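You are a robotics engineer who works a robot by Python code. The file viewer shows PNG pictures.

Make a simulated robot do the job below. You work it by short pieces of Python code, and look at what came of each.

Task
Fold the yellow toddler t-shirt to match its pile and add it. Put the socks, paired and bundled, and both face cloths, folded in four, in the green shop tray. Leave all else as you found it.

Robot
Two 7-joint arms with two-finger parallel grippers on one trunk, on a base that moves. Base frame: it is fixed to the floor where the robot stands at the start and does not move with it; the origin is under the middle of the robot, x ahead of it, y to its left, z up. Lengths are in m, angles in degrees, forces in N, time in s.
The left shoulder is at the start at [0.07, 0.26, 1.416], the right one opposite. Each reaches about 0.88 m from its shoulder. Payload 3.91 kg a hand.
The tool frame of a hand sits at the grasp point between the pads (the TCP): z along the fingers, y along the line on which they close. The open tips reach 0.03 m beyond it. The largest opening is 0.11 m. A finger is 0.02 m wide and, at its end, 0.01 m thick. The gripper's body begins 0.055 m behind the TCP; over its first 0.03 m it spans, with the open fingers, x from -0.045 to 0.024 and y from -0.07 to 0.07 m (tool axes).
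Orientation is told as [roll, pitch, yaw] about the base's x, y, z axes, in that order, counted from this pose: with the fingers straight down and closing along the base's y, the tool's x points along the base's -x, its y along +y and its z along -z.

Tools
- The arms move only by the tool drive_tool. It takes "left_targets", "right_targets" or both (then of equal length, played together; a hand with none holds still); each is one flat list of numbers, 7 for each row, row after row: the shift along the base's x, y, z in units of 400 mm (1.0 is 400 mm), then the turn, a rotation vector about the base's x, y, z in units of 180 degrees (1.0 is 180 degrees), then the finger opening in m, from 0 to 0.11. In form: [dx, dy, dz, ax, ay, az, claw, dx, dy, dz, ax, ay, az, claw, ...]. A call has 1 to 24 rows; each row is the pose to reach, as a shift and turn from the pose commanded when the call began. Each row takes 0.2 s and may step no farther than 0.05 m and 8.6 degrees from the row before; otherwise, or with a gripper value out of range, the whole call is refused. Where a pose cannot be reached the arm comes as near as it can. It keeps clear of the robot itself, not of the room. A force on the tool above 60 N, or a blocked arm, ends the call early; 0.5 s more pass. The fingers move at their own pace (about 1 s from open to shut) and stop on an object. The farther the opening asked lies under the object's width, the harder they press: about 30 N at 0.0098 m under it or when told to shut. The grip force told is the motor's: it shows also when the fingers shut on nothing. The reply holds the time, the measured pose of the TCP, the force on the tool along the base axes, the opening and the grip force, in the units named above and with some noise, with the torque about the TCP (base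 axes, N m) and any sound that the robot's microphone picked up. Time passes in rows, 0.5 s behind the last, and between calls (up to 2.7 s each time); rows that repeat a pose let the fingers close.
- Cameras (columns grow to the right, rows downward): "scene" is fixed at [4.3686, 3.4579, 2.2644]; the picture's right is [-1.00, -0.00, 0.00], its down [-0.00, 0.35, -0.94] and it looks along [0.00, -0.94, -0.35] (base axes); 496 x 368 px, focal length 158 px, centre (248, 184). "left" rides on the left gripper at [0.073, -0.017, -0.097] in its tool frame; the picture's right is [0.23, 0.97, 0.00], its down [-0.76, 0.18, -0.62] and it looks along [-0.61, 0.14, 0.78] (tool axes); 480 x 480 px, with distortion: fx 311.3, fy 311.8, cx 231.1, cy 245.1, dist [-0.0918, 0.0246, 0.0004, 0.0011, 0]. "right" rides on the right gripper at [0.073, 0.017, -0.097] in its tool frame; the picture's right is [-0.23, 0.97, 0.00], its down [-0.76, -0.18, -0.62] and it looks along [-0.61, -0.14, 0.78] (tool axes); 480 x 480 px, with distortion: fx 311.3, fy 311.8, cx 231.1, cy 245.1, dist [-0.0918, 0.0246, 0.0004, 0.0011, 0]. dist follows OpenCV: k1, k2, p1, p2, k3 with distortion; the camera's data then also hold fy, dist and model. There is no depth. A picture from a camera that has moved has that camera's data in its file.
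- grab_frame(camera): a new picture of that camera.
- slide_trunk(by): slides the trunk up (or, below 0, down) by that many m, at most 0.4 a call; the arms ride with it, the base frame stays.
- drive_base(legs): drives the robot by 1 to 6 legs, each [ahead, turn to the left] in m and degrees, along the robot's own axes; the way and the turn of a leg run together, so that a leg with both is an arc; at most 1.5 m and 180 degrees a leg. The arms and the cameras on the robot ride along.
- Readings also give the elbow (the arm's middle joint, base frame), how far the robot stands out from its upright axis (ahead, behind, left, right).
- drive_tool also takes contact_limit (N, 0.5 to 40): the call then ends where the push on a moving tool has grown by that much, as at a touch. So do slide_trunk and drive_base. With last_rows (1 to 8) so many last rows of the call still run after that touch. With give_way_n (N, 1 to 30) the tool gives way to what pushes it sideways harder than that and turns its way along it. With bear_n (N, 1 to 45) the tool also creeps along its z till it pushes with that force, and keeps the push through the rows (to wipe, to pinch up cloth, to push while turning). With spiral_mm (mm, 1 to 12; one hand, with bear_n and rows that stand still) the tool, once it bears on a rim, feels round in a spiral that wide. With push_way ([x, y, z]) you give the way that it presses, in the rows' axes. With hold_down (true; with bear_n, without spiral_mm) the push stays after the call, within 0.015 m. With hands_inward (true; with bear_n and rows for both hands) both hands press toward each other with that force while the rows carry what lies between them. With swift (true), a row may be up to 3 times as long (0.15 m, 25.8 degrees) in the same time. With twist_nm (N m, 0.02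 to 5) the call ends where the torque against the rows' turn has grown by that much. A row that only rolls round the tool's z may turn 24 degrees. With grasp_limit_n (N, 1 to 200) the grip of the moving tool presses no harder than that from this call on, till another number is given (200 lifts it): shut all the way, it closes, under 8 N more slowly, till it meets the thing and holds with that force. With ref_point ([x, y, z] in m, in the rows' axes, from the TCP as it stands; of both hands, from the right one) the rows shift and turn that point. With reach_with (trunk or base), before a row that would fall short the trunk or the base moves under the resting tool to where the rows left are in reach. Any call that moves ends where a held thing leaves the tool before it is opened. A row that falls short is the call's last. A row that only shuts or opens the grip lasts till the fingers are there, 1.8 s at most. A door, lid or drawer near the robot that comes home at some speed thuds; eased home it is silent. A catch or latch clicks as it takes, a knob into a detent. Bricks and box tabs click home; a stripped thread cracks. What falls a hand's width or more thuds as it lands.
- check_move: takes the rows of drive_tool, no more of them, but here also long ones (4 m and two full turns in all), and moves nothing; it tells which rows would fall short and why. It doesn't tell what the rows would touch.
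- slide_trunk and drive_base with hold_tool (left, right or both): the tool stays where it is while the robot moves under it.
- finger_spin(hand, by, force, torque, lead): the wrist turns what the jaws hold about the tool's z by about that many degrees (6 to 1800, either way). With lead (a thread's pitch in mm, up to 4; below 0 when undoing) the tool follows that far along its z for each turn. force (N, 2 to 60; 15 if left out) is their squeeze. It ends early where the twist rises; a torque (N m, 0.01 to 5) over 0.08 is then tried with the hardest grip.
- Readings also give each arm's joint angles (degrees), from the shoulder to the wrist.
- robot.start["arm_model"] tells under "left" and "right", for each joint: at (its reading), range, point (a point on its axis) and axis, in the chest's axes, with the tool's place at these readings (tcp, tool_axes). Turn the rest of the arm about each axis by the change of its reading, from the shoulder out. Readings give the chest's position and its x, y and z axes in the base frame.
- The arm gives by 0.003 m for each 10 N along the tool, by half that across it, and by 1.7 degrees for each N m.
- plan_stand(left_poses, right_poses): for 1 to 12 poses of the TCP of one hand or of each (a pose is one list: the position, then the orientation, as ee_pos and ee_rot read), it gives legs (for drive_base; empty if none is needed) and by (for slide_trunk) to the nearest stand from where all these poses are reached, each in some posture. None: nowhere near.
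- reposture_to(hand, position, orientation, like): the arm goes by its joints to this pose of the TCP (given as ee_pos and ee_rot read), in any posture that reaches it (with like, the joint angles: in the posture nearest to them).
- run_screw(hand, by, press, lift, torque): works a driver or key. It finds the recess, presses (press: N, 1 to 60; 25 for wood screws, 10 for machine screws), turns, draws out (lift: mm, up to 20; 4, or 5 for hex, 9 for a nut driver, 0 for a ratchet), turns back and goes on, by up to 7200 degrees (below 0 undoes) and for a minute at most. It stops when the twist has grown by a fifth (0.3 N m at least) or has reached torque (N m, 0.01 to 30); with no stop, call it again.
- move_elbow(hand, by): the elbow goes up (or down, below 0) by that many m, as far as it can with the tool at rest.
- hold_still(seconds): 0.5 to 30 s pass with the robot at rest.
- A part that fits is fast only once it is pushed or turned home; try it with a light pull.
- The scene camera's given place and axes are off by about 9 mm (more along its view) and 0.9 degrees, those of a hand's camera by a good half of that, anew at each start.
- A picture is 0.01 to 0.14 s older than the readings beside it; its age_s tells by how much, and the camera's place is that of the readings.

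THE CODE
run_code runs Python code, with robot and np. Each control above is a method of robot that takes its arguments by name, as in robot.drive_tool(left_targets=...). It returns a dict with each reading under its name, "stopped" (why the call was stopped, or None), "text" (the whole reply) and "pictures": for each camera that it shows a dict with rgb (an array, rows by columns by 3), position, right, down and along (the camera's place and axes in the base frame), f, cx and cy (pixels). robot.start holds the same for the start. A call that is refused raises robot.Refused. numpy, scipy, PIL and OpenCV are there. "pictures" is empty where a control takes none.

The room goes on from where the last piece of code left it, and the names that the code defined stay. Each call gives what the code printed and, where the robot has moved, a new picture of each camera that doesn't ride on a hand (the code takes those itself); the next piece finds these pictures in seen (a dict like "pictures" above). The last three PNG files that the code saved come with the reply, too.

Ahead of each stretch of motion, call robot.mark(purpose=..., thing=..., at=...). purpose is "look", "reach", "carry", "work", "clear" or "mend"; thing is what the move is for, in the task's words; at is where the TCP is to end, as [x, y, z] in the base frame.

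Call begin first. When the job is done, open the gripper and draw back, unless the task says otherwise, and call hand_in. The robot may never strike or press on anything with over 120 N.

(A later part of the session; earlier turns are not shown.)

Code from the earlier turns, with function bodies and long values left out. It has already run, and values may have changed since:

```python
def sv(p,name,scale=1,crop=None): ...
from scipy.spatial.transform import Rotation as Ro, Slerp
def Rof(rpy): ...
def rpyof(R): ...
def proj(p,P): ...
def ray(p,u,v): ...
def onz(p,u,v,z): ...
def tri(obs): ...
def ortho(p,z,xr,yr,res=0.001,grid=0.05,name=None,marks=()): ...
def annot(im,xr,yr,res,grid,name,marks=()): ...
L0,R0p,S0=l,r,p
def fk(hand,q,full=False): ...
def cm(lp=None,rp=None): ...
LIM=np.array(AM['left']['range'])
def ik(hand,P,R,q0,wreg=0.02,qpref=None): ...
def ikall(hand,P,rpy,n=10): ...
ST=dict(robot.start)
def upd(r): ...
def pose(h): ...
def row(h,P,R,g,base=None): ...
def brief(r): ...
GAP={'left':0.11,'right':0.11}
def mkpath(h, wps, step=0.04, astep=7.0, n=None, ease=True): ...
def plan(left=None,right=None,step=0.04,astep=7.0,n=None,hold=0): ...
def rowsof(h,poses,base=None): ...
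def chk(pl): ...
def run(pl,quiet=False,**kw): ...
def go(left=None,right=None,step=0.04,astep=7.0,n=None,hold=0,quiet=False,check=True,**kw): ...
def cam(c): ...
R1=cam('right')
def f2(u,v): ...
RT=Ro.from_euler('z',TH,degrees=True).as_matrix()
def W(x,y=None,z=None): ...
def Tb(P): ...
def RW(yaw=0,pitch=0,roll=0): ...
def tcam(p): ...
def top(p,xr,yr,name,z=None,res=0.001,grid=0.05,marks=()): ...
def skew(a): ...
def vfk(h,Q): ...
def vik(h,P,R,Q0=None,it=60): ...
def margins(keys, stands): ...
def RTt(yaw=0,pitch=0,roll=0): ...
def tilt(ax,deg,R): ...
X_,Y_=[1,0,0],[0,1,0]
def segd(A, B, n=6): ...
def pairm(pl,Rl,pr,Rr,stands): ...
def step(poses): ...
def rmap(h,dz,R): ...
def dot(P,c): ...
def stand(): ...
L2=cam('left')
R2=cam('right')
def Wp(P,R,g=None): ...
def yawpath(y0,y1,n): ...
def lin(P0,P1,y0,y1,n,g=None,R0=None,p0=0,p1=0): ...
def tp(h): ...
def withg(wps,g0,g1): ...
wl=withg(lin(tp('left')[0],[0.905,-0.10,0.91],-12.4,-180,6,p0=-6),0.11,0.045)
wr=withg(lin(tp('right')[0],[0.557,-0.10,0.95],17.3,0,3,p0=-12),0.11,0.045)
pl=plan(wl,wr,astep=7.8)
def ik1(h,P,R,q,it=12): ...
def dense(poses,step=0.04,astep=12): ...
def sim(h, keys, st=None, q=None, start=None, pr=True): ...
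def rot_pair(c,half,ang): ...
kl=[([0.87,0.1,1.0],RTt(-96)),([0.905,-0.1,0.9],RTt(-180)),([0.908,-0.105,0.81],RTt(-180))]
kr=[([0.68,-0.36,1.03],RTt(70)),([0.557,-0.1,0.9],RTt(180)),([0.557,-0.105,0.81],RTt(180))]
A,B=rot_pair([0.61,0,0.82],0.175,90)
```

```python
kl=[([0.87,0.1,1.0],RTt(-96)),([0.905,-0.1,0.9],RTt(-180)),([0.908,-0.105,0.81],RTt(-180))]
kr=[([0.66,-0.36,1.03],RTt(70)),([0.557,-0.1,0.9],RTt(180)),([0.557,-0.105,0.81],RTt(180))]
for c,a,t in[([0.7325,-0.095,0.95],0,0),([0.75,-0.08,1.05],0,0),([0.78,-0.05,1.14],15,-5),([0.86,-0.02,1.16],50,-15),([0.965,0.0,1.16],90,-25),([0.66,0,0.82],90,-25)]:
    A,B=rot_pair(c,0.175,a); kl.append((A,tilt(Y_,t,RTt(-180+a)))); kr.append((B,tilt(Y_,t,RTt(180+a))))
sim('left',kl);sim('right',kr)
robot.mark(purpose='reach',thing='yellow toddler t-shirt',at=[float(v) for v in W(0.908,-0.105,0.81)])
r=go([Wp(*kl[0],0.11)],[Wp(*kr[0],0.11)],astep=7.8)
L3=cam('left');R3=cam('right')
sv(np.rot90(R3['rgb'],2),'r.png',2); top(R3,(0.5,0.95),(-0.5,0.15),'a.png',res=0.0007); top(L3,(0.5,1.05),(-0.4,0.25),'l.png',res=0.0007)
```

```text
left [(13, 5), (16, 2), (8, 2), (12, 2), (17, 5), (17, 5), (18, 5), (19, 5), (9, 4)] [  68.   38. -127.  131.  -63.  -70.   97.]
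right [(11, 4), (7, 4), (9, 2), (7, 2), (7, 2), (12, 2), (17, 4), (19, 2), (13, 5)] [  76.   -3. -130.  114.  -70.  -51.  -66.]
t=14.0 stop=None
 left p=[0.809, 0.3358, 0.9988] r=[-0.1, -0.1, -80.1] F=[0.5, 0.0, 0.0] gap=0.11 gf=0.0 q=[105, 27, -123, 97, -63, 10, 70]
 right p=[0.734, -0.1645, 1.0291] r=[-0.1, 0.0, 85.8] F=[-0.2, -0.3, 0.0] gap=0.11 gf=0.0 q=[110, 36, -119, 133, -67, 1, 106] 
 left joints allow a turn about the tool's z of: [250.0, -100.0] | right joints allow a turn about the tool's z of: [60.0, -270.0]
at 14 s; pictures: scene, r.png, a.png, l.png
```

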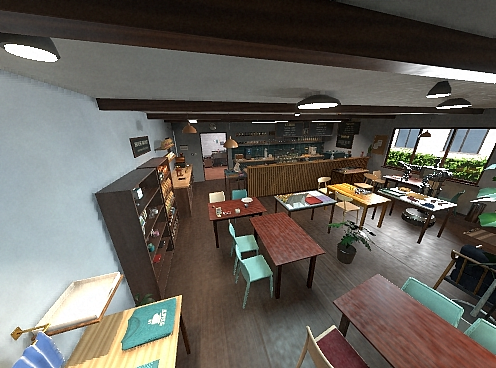

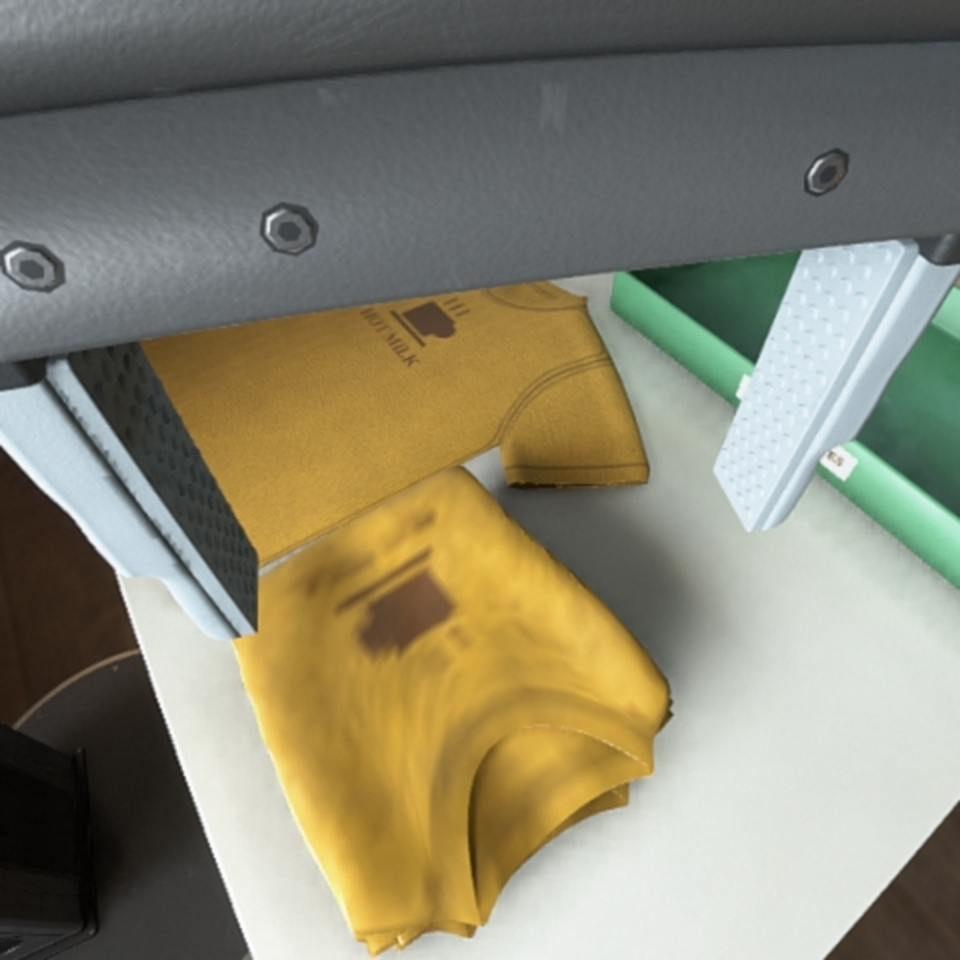

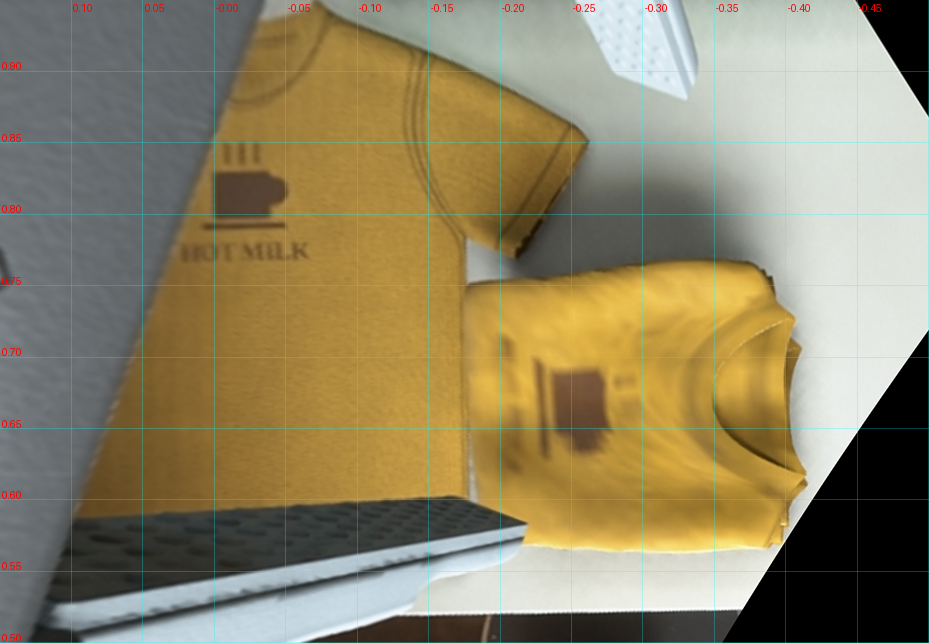

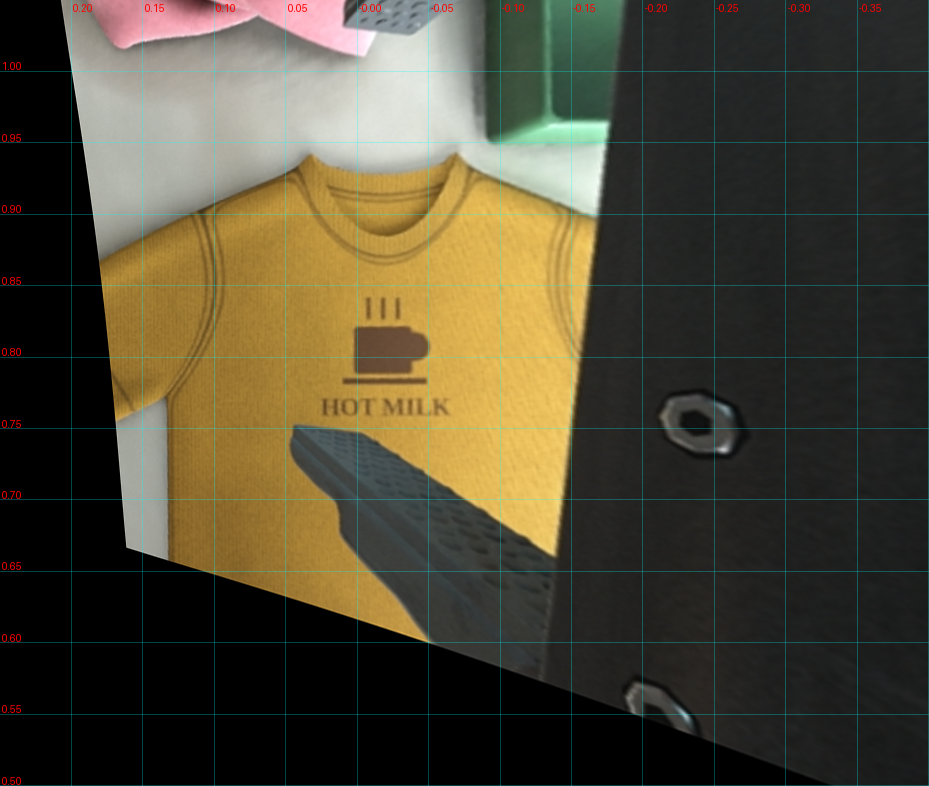

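```python
sv(np.rot90(R3['rgb'],2),'a.png',8,(235,200,345,260))
sv(R0p,'b.png',7,(235,215,375,315))
for k,(a,b) in {'collar far':((646,624),(653,773)),'collar near':((683,717),(482,926)),'cup barFar':((478,661),(432,550)),'cup barNear':((487,724),(338,613)),'neck':((599,662),(476,770))}.items():
    X,e=tri([(R1,*f2(*a)),(R3,*f2(*b))]); print(k,np.round(Tb(X),3),e)
top(R3,(0.5,0.8),(-0.5,-0.15),'r.png',z=0.832,res=0.0005,grid=0.025)
```

```text
collar far [ 0.71  -0.411  0.833] [array([1.3, 0.9]), array([ 0.2, -3.3])]
collar near [ 0.617 -0.417  0.838] [array([1.2, 0.5]), array([ 0.1, -3.1])]
cup barFar [ 0.683 -0.262  0.842] [array([1.1, 1.4]), array([ 0.8, -2.7])]
cup barNear [ 0.627 -0.267  0.84 ] [array([0.9, 1. ]), array([ 0.6, -2.1])]
neck [ 0.649 -0.364  0.866] [array([-4.3, -2.6]), array([-0.5, 10.1])]
at 14 s; pictures: a.png, b.png, r.png
```

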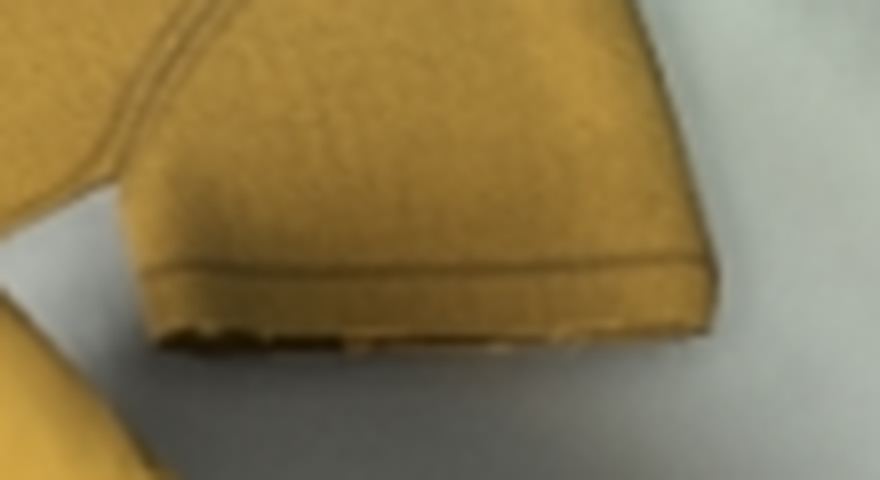

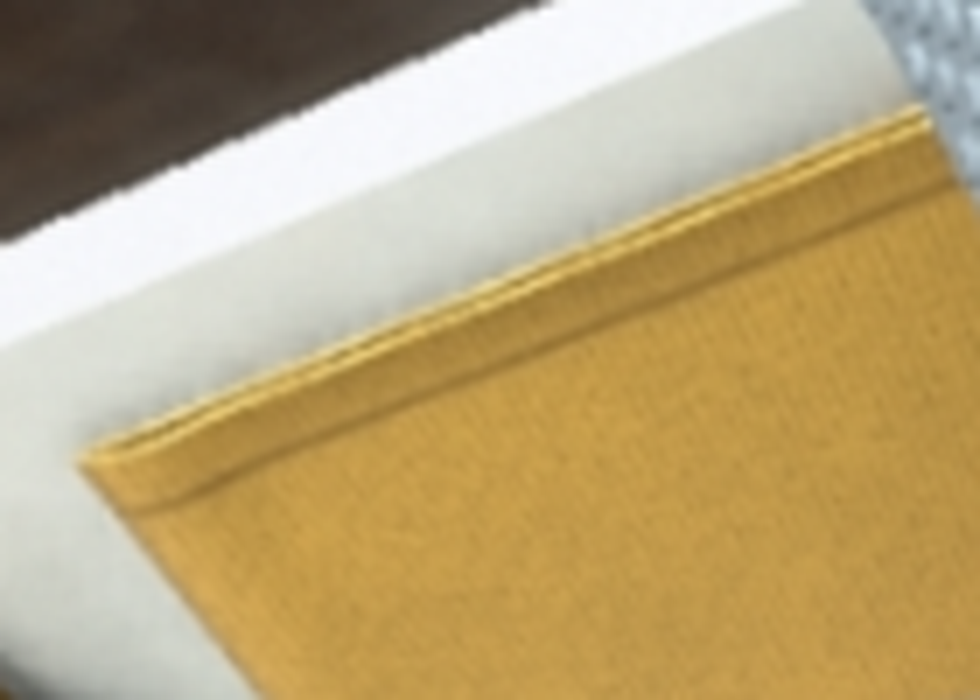

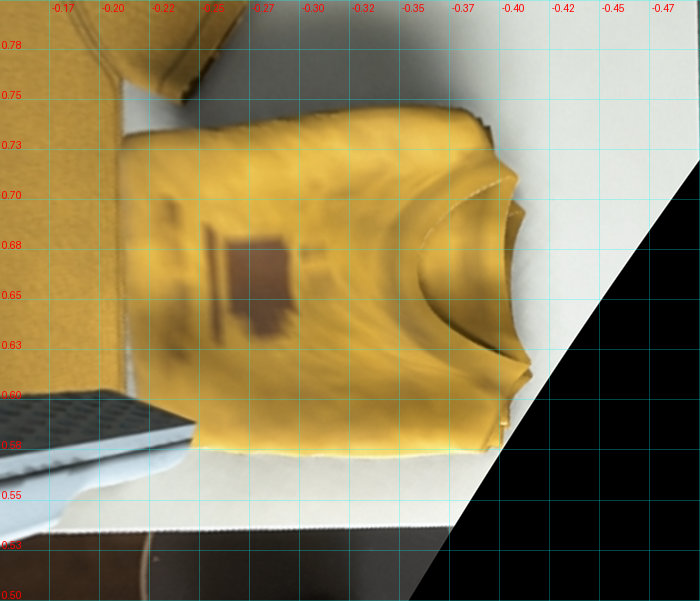

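```python
wl=withg(lin(tp('left')[0],[0.907,-0.10,0.85],-96,-180,4),0.11,0.045)
wr=withg([Wp([0.62,-0.27,0.99],RTt(105)),Wp([0.58,-0.17,0.94],RTt(145)),Wp([0.561,-0.10,0.87],RTt(178)),Wp([0.561,-0.10,0.85],RTt(180))],0.11,0.045)
r=go(wl,wr,astep=7.8)
L4=cam('left');R4=cam('right')
def ftips(h):
    P,R=tp(h); g=ST[h+'_finger_gap']; return [P+R@np.array([sx*0.01,sy*g/2,0.03]) for sx in(-1,1) for sy in(-1,1)]
top(L4,(0.82,1.0),(-0.2,0.0),'l.png',res=0.0003,grid=0.02,marks=ftips('left')); top(R4,(0.47,0.65),(-0.2,0.0),'r.png',res=0.0003,grid=0.02,marks=ftips('right'))
sv(np.hstack([np.rot90(L4['rgb'],2),np.rot90(R4['rgb'],2)]),'a.png',1.3)
```

```text
t=18.1 stop=None
 left p=[0.8994, 0.154, 0.85] r=[0.1, 0.0, -164.1] F=[0.1, 0.0, 0.1] gap=0.0441 gf=0.0 q=[82, -10, -128, 44, -58, 19, -20]
 right p=[0.567, 0.0584, 0.8501] r=[0.2, 0.0, -163.9] F=[-0.3, -0.2, 0.0] gap=0.045 gf=0.0 q=[80, -13, -123, 116, -67, -22, 30] 
 left joints allow a turn about the tool's z of: [170.0, -230.0] | right joints allow a turn about the tool's z of: [140.0, -200.0]
at 18 s; pictures: scene, l.png, r.png, a.png
```

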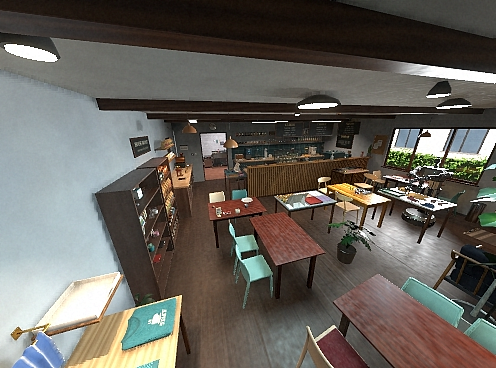

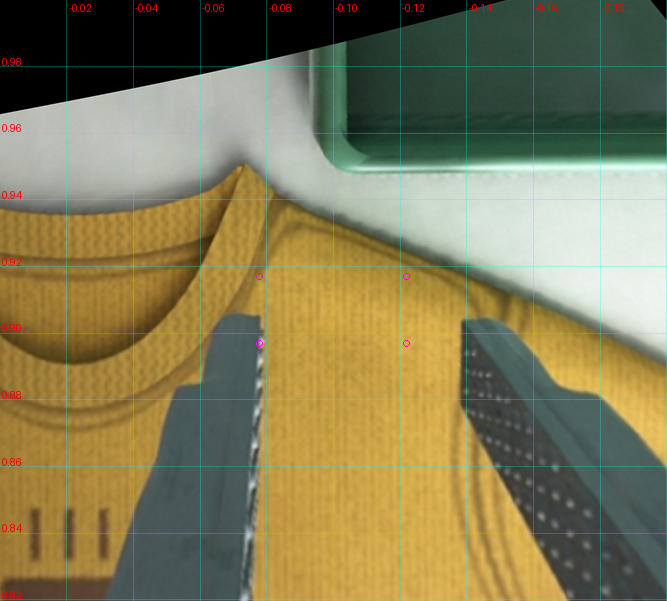

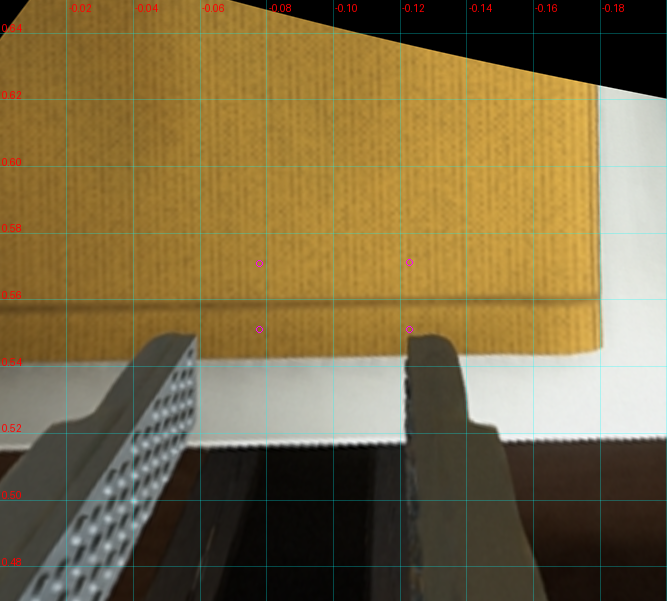

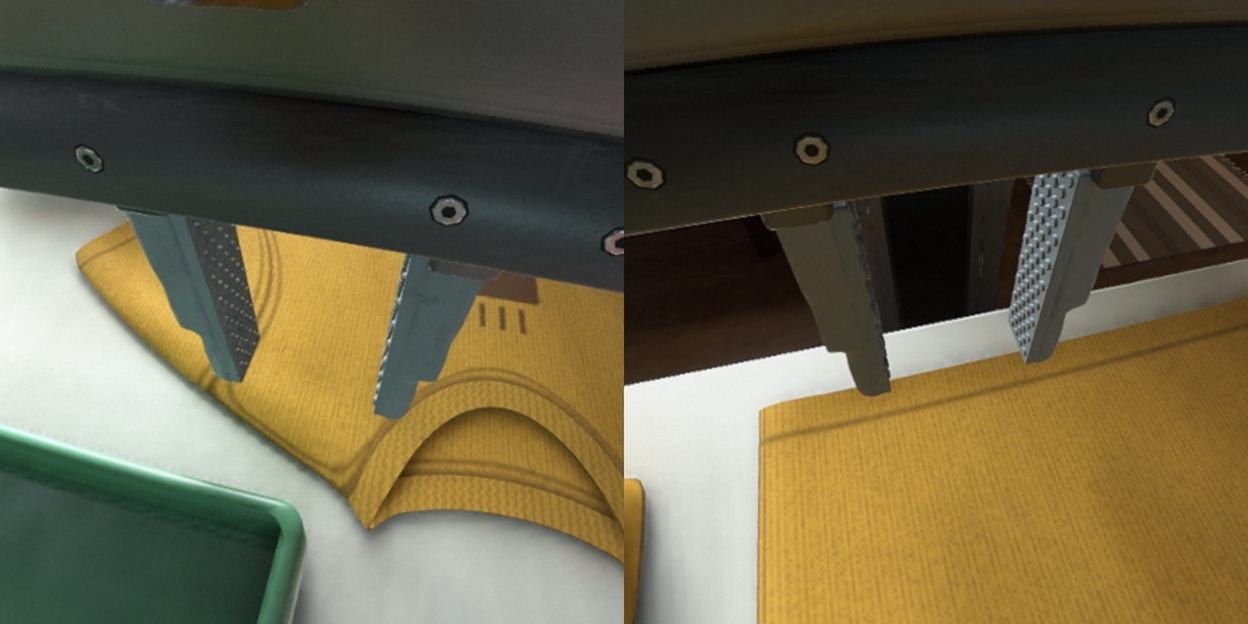

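```python
r=go([Wp([0.911,-0.103,0.821],RTt(-180))],[Wp([0.559,-0.103,0.821],RTt(180))],n=2,quiet=True)
def still(g): return [0,0,0,0,0,0,float(g)]
r=upd(robot.drive_tool(left_targets=still(0.045)*4,right_targets=still(0.045)*4,bear_n=7)); brief(r)
```

```text
t=20.2 stop=None
 left p=[0.904, 0.1521, 0.8124] r=[0.1, 0.0, -164.0] F=[0.4, 0.2, 3.0] gap=0.0441 gf=0.1 q=[75, -15, -132, 28, -56, 24, -26]
 right p=[0.5653, 0.0556, 0.8137] r=[-0.3, 0.2, -163.9] F=[-0.3, 0.1, 0.5] gap=0.045 gf=0.1 q=[73, -10, -123, 112, -68, -27, 24] 
 left joints allow a turn about the tool's z of: [160.0, -210.0] | right joints allow a turn about the tool's z of: [150.0, -200.0]
at 20 s; pictures: scene
```

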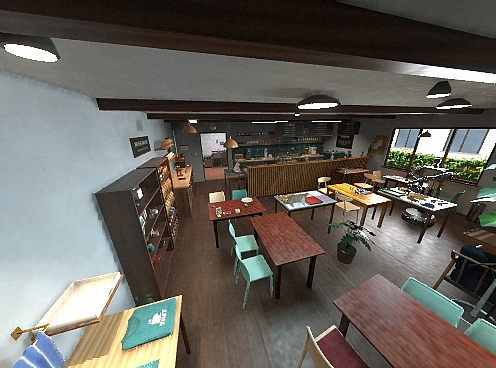

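```python
r=upd(robot.drive_tool(left_targets=still(0.045)*5,right_targets=still(0.045)*5,bear_n=7)); brief(r)
rows=sum([still(g) for g in (0.039,0.033,0.027,0.021,0.015,0.008,0,0)],[])
r=upd(robot.drive_tool(left_targets=rows,right_targets=rows,bear_n=7)); brief(r); GAP.update(left=0,right=0)
def both(name='a.png',s=1.3):
    global LC,RC
    LC=cam('left');RC=cam('right'); sv(np.hstack([np.rot90(LC['rgb'],2),np.rot90(RC['rgb'],2)]),name,s)
both(s=1.8)
```

```text
t=21.3 stop=None
 left p=[0.9041, 0.1521, 0.8121] r=[-0.1, 0.1, -164.0] F=[-0.3, 0.0, 6.8] gap=0.0441 gf=0.1 q=[75, -16, -133, 28, -56, 25, -26]
 right p=[0.5652, 0.0556, 0.8124] r=[-0.2, 0.2, -163.9] F=[0.7, -0.3, 6.9] gap=0.045 gf=0.0 q=[73, -10, -123, 111, -68, -27, 24] 
 left joints allow a turn about the tool's z of: [160.0, -210.0] | right joints allow a turn about the tool's z of: [150.0, -200.0]
t=29.3 stop=None
 left p=[0.904, 0.1521, 0.8122] r=[-0.3, 0.3, -163.9] F=[-0.9, 0.8, 7.2] gap=0.0041 gf=5.4 q=[75, -15, -133, 28, -56, 24, -26]
 right p=[0.5646, 0.0555, 0.8125] r=[0.0, 0.2, -163.9] F=[0.7, 0.2, 5.8] gap=0.0036 gf=29.5 q=[72, -11, -123, 111, -68, -27, 24] 
 left joints allow a turn about the tool's z of: [160.0, -210.0] | right joints allow a turn about the tool's z of: [150.0, -200.0]
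at 29 s; pictures: scene, a.png
```

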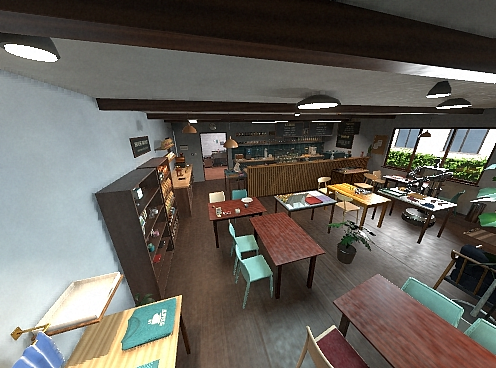

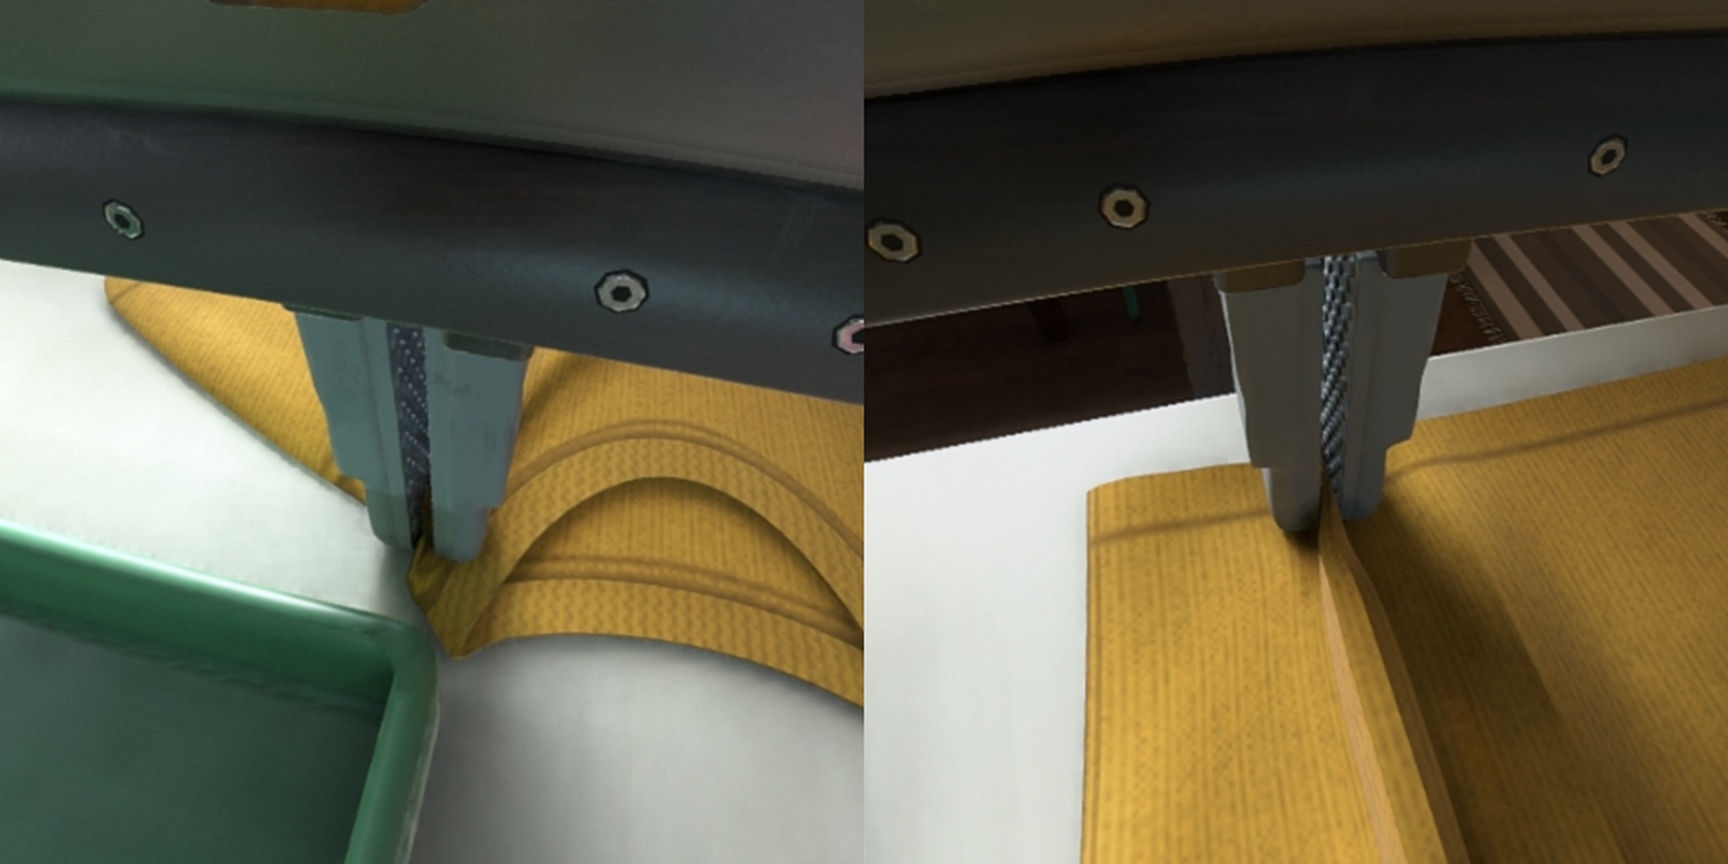

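```python
robot.mark(purpose='work',thing='yellow toddler t-shirt: turn it over with the first side folded',at=[float(v) for v in W(0.66,0.18,0.82)])
A,B=rot_pair([0.735,-0.09,0.94],0.176,0)
r=go([Wp(A,RTt(-180),0)],[Wp(B,RTt(180),0)],step=0.02)
both(s=1.8)
```

```text
t=31.3 stop=None
 left p=[0.901, 0.1653, 0.9373] r=[0.2, -0.2, -164.0] F=[-0.5, -0.6, -0.3] gap=0.0039 gf=5.5 q=[91, -4, -118, 56, -67, 16, -20]
 right p=[0.5628, 0.0677, 0.9378] r=[-0.2, -0.1, -163.9] F=[0.0, 0.4, 0.0] gap=0.0035 gf=29.8 q=[90, -14, -112, 126, -71, -12, 40] 
 left joints allow a turn about the tool's z of: [170.0, -200.0] | right joints allow a turn about the tool's z of: [130.0, -210.0]
at 32 s; pictures: scene, a.png
```

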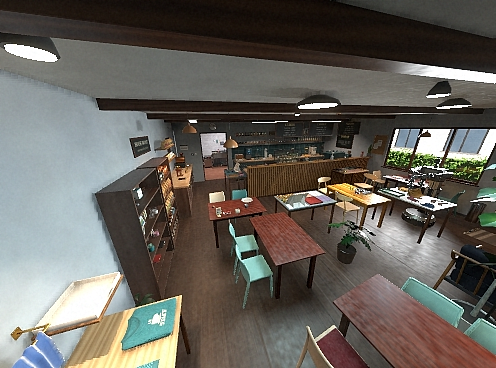

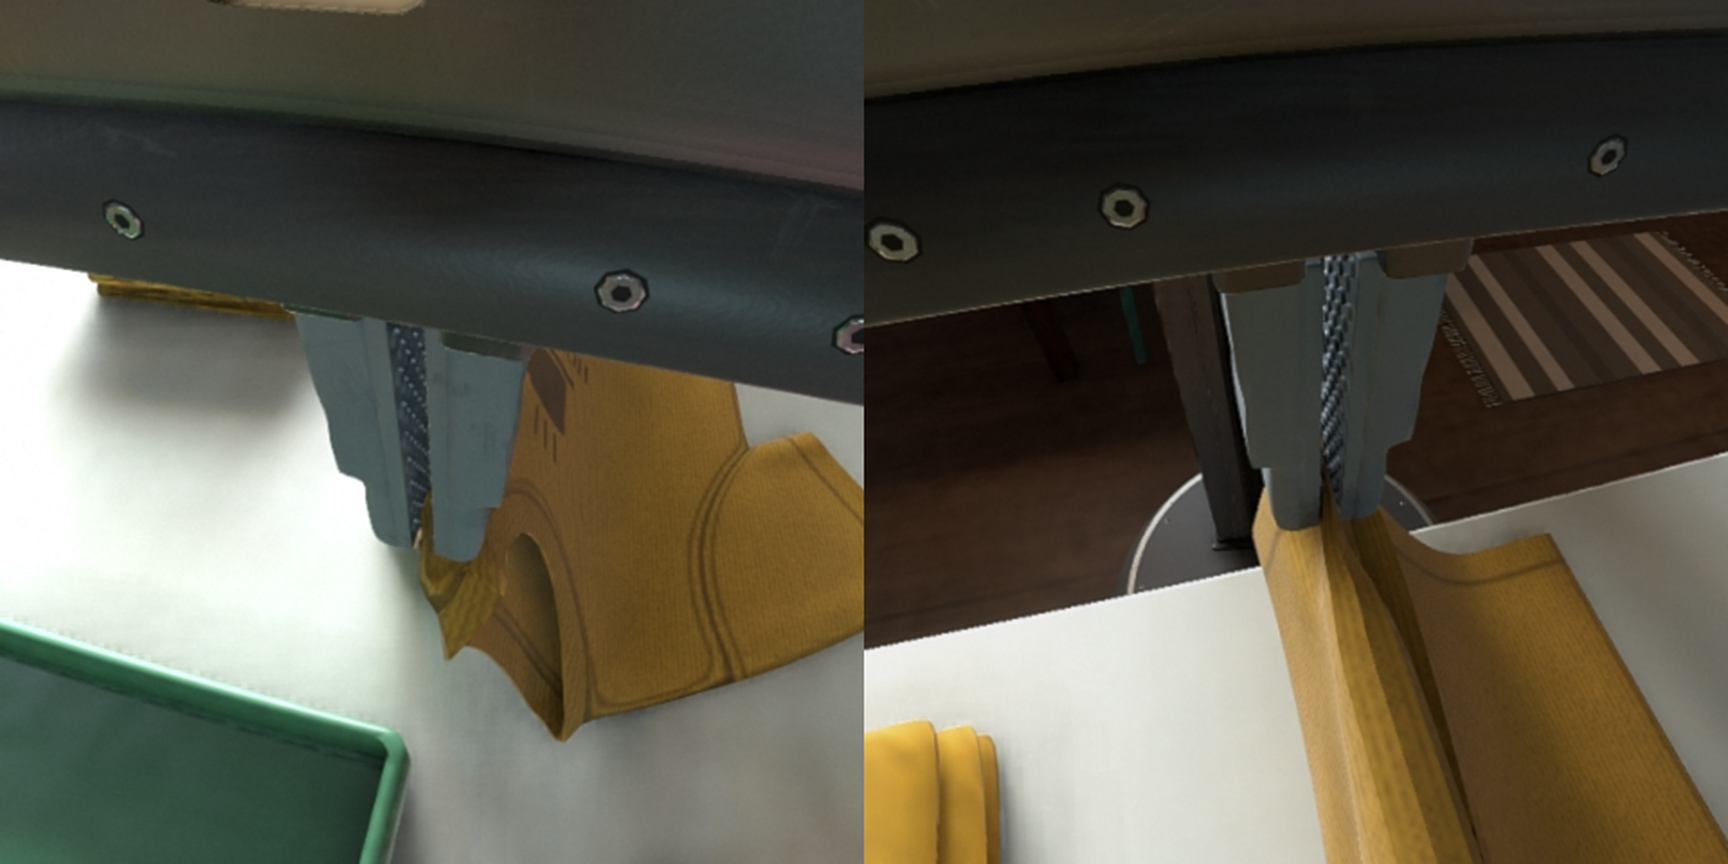

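```python
def pairpath(keys,half,yl=-180,yr=180,sub=3,g=0):
    # keys: (centre, angle of the line right->left hand from +X, forward tilt); smooth spline through them
    from scipy.interpolate import PchipInterpolator as PC
    K=np.array([list(c)+[a,t] for c,a,t in keys],float); u=np.arange(len(K)); f=PC(u,K); wl=[];wr=[]
    for v in f(np.linspace(0,u[-1],sub*u[-1]+1)[1:]):
        A,B=rot_pair(v[:3],half,v[3]); wl.append(Wp(A,tilt(Y_,v[4],RTt(yl+v[3])),g)); wr.append(Wp(B,tilt(Y_,v[4],RTt(yr+v[3])),g))
    return wl,wr
wl,wr=pairpath([([0.735,-0.09,0.938],0,0),([0.75,-0.08,1.05],2,0),([0.78,-0.05,1.14],17,-5),([0.86,-0.01,1.16],52,-15),([0.955,0.0,1.16],90,-25)],0.176)
r=go(wl,wr,step=0.03,astep=5.5)
both(s=1.8)
```

```text
t=37.0 stop=None
 left p=[0.8688, 0.4323, 1.1596] r=[25.1, -0.1, -74.3] F=[0.6, -0.2, -0.5] gap=0.0039 gf=5.6 q=[117, 40, -111, 99, -72, -3, 65]
 right p=[0.9667, 0.0945, 1.1598] r=[25.0, -0.1, -74.0] F=[-0.6, 0.3, -0.2] gap=0.0035 gf=30.1 q=[118, -2, -122, 74, -57, 12, -108] 
 left joints allow a turn about the tool's z of: [240.0, -110.0] | right joints allow a turn about the tool's z of: [290.0, -80.0]
at 38 s; pictures: scene, a.png
```

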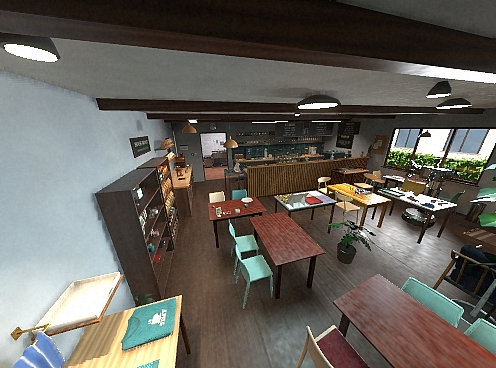

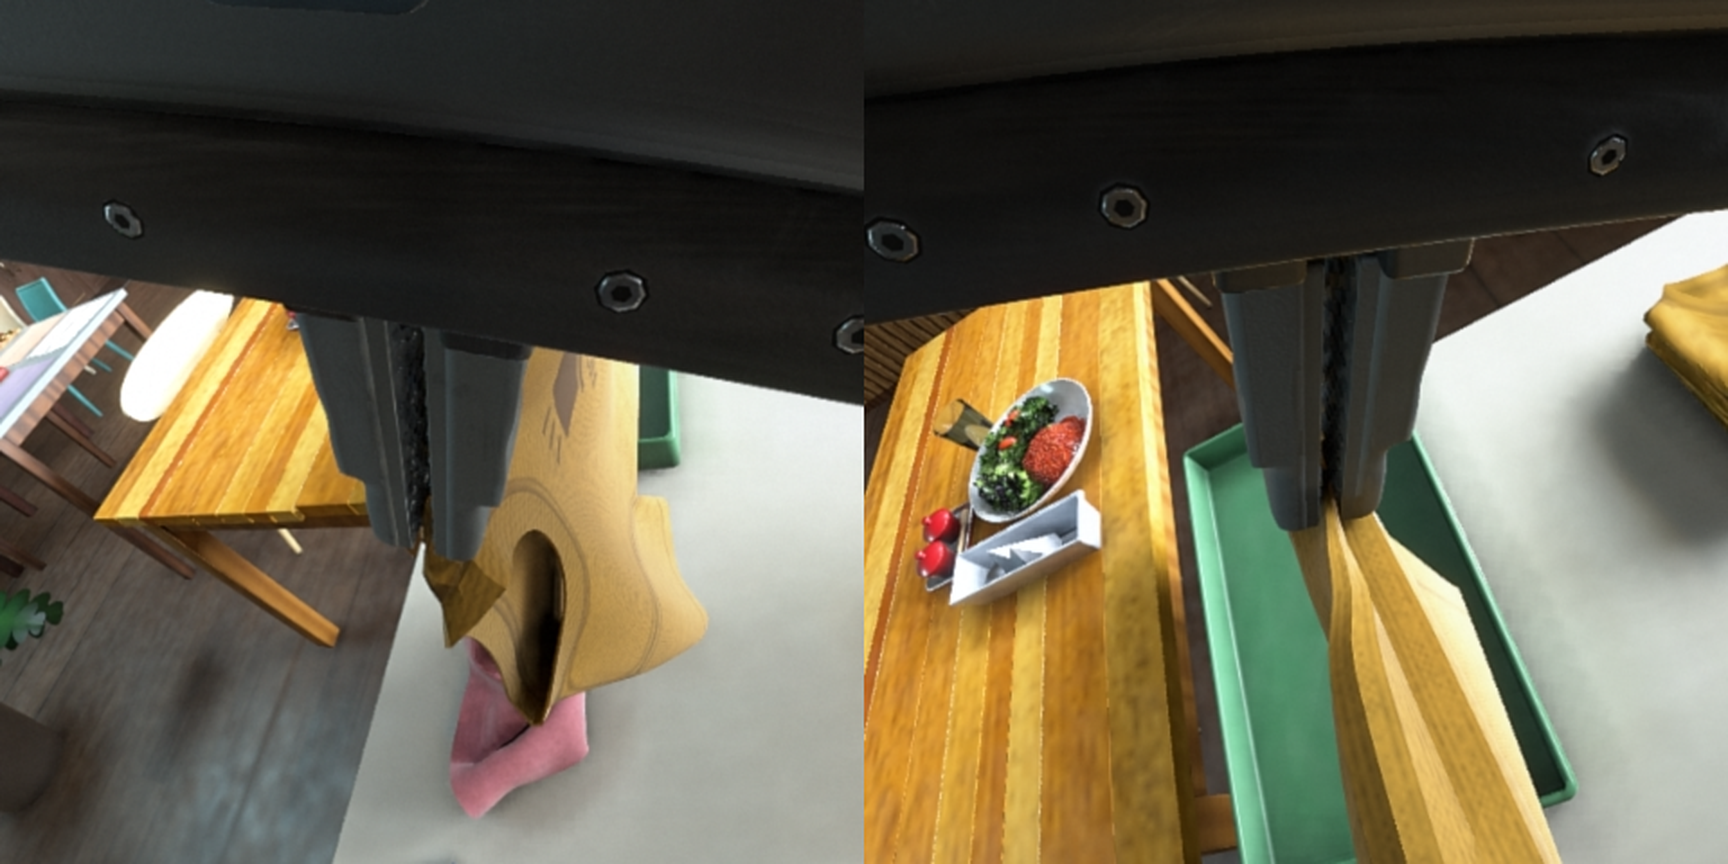

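```python
ZT=0.781
def tipc(X,Y,h,t): return [X+0.03*np.sin(np.radians(t)),Y,ZT+h+0.03*np.cos(np.radians(t))]
keys=[([0.955,0.0,1.16],90,-25)]+[(tipc(X,0.014,h,-25),90,-25) for X,h in[(0.968,0.31),(0.915,0.26),(0.85,0.20),(0.748,0.10),(0.678,0.032),(0.66,0.016)]]
wl,wr=pairpath(keys,0.176,sub=2)
r=go(wl,wr,step=0.024,astep=5.5)
both(s=1.8)
```

```text
t=43.3 stop=None
 left p=[0.57, 0.3606, 0.8239] r=[24.8, 0.1, -73.7] F=[0.7, -0.2, -0.5] gap=0.0039 gf=5.7 q=[67, 40, -127, 133, -64, -72, 97]
 right p=[0.6663, 0.0221, 0.8241] r=[25.1, -0.1, -74.1] F=[-0.1, 0.3, 0.0] gap=0.0035 gf=30.3 q=[78, -9, -133, 116, -72, -50, -56] 
 left joints allow a turn about the tool's z of: [270.0, -90.0] | right joints allow a turn about the tool's z of: [230.0, -120.0]
at 44 s; pictures: scene, a.png
```

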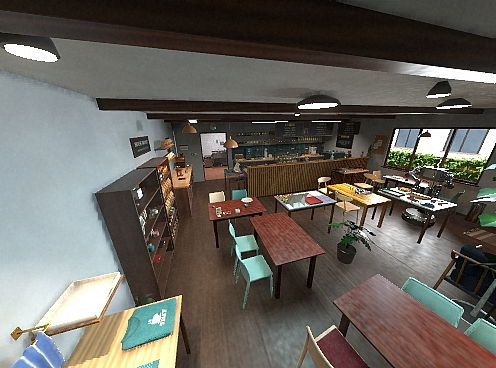

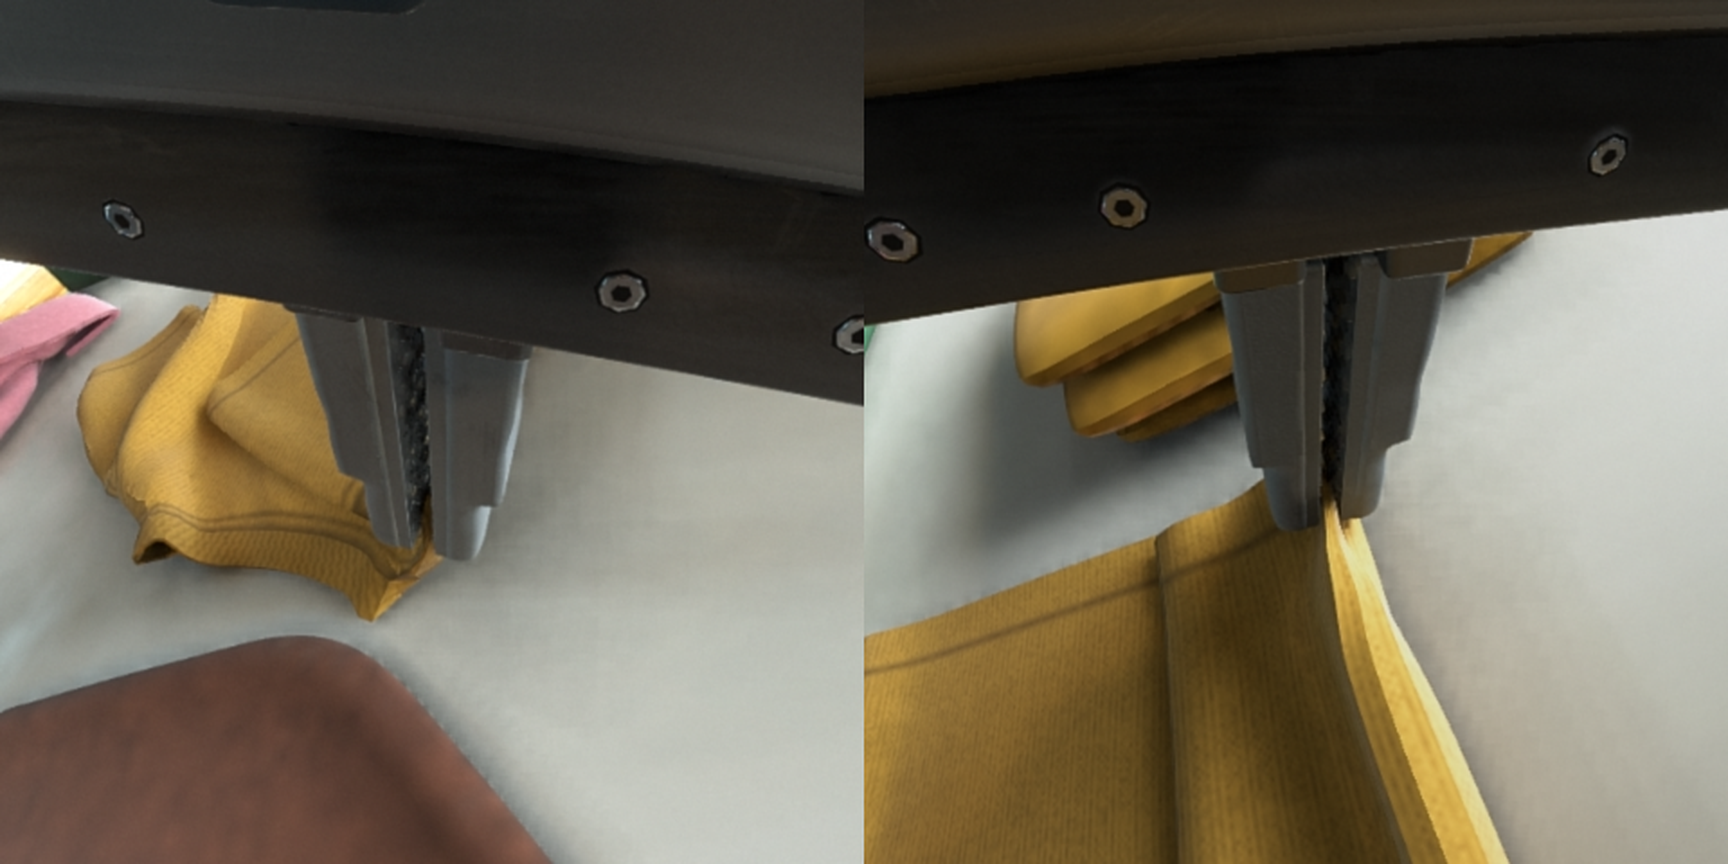

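```python
top(LC,(0.6,1.05),(-0.15,0.3),'l.png',res=0.0006,z=0.787); top(RC,(0.6,1.05),(-0.3,0.1),'r.png',res=0.0006,z=0.787)
sv(np.rot90(LC['rgb'],2),'a.png',5,(0,140,230,360))
```

```text
at 44 s; pictures: l.png, r.png, a.png
```

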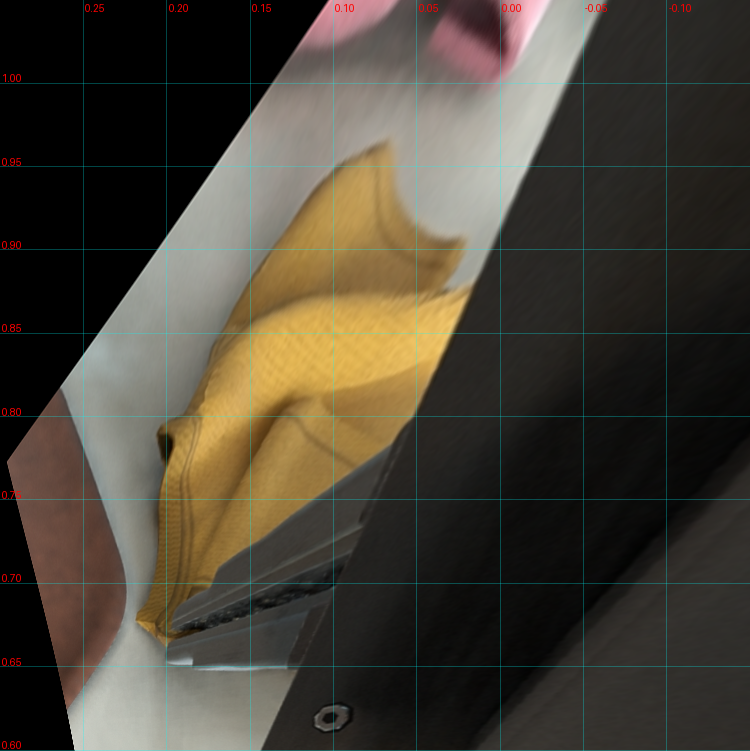

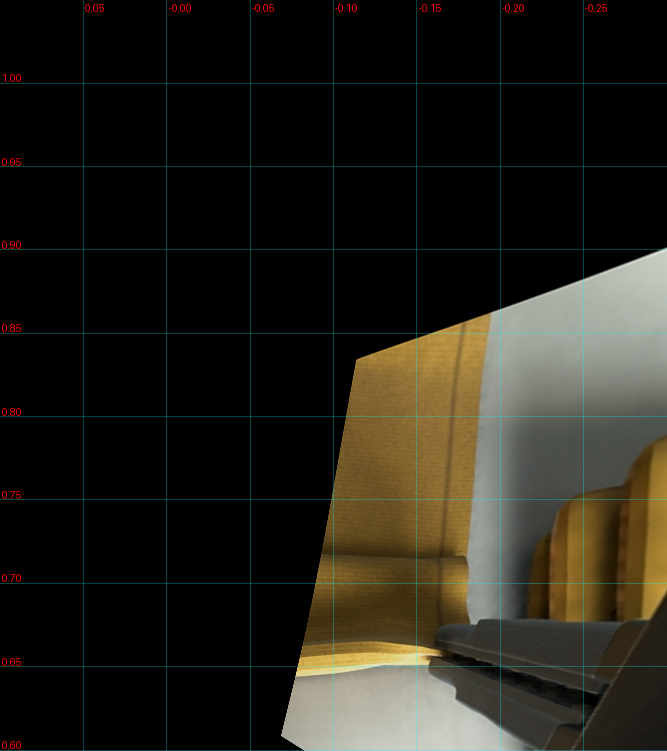

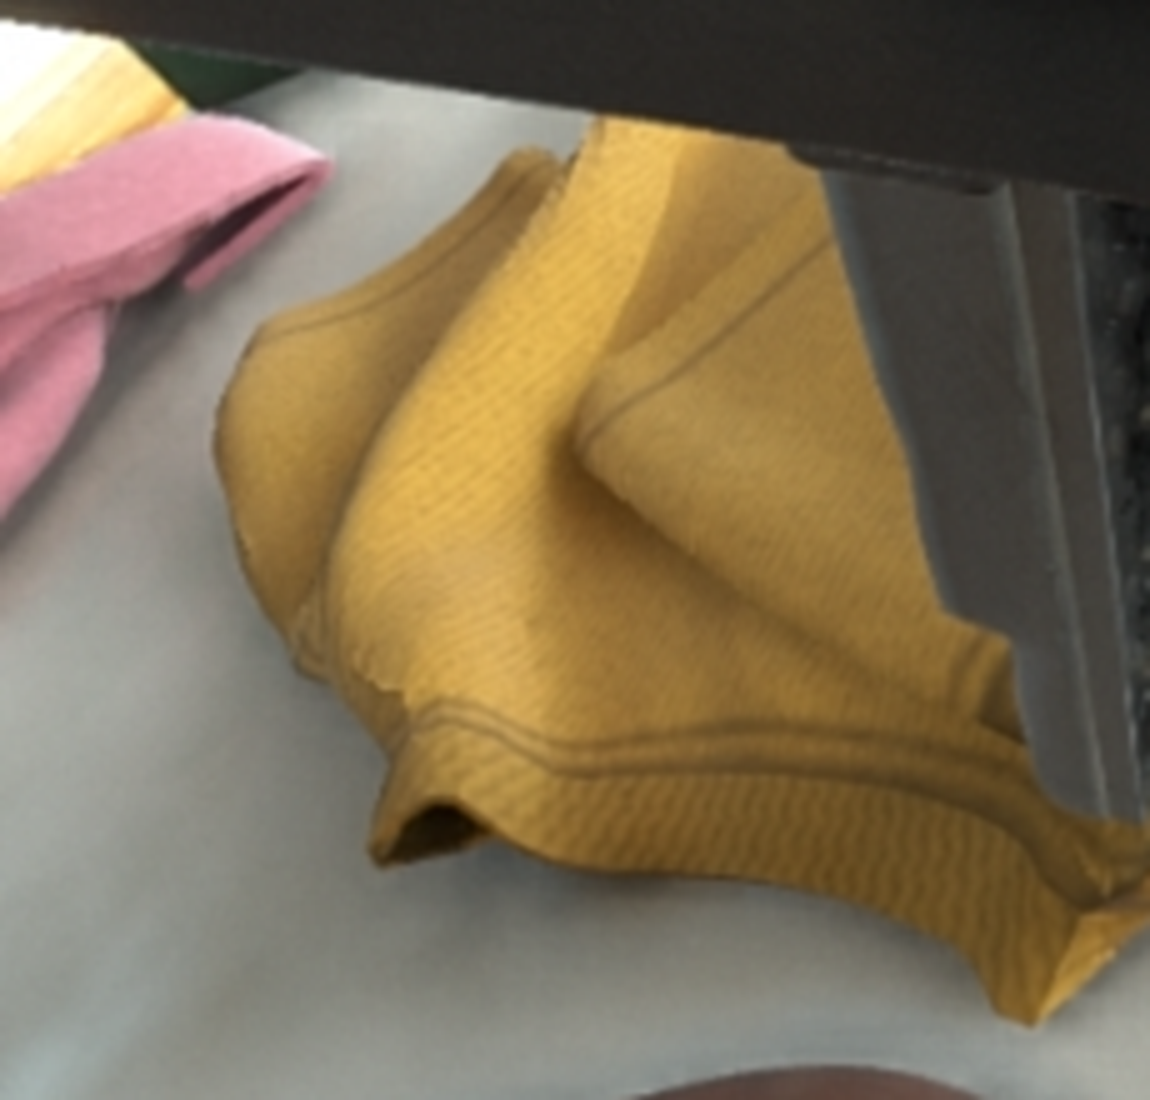

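```python
def opens(l=None,r=None,n=1):
    kw={}
    if l is not None: kw['left_targets']=still(l)*n; GAP['left']=l
    if r is not None: kw['right_targets']=still(r)*n; GAP['right']=r
    return upd(robot.drive_tool(**kw))
def back(h,d,g=None):
    P,R=pose(h); return (P-R[:,2]*d,R,g)
robot.mark(purpose='clear',thing='yellow toddler t-shirt',at=[float(v) for v in W(0.8,0.2,1.02)])
opens(0.02,0.02)
r=go([back('left',0.04,0.022),Wp([0.70,0.2,0.96],tilt(Y_,-12,RTt(-90)),0.06),Wp([0.79,0.2,1.06],RTt(-90),0.10)],
     [back('right',0.04,0.022),Wp([0.70,-0.15,0.93],tilt(Y_,-12,RTt(270)),0.04),Wp([0.82,-0.14,0.97],RTt(270),0.06)],step=0.035)
both(s=1.8); top(LC,(0.55,1.05),(-0.25,0.3),'l.png',res=0.0006,z=0.787); top(RC,(0.6,1.05),(-0.3,0.0),'r.png',res=0.0006,z=0.785)
```

```text
Traceback (most recent call last):
  File "code27", line 11, in <module>
    r=go([back('left',0.04,0.022),Wp([0.70,0.2,0.96],tilt(Y_,-12,RTt(-90)),0.06),Wp([0.79,0.2,1.06],RTt(-90),0.10)],
  File "code7", line 49, in go
    if 'every row is in reach' not in t: raise RuntimeError(t)
                                         ^^^^^^^^^^^^^^^^^^^^^
RuntimeError: left hand would fall short: row 2 (row 2: joint 3, 5 at its end (1 is at the shoulder); short by 0.018 m and 1.0 degrees; another posture of the arm reaches the last pose; with reach_with the robot looks for a place from which the rows are in reach)
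at 45 s; pictures: scene
```

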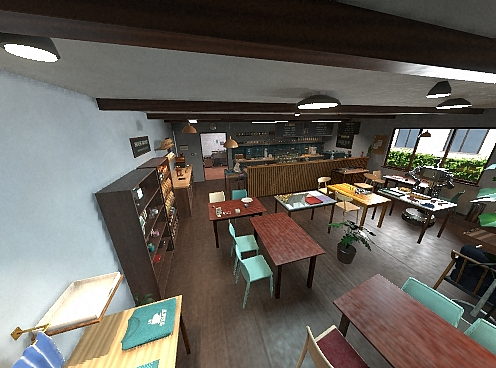

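```python
pL,_=tp('left');pR,_=tp('right')
r=go([Wp(pL+[-0.002,0,0.04],tilt(Y_,-17,RTt(-90)),0.022),Wp([0.70,0.2,0.96],tilt(Y_,-6,RTt(-90)),0.06),Wp([0.79,0.2,1.06],RTt(-90),0.10)],
     [Wp(pR+[-0.004,0,0.04],tilt(Y_,-20,RTt(270)),0.022),Wp([0.70,-0.15,0.93],tilt(Y_,-10,RTt(270)),0.04),Wp([0.82,-0.14,0.97],RTt(270),0.06)],step=0.035)
both(s=1.8); top(LC,(0.55,1.05),(-0.25,0.3),'l.png',res=0.0006,z=0.787); top(RC,(0.6,1.05),(-0.3,0.0),'r.png',res=0.0006,z=0.785)
```

```text
t=47.2 stop=None
 left p=[0.7045, 0.4096, 1.061] r=[0.4, -0.2, -74.0] F=[0.1, -0.2, 0.1] gap=0.0995 gf=0.2 q=[114, 47, -119, 121, -72, 8, 79]
 right p=[0.8268, 0.0917, 0.9702] r=[0.2, 0.2, -74.0] F=[-0.2, 0.2, -0.3] gap=0.0605 gf=0.0 q=[96, -3, -114, 81, -67, 10, -104] 
 left joints allow a turn about the tool's z of: [250.0, -90.0] | right joints allow a turn about the tool's z of: [280.0, -80.0]
at 47 s; pictures: scene, a.png, l.png, r.png
```

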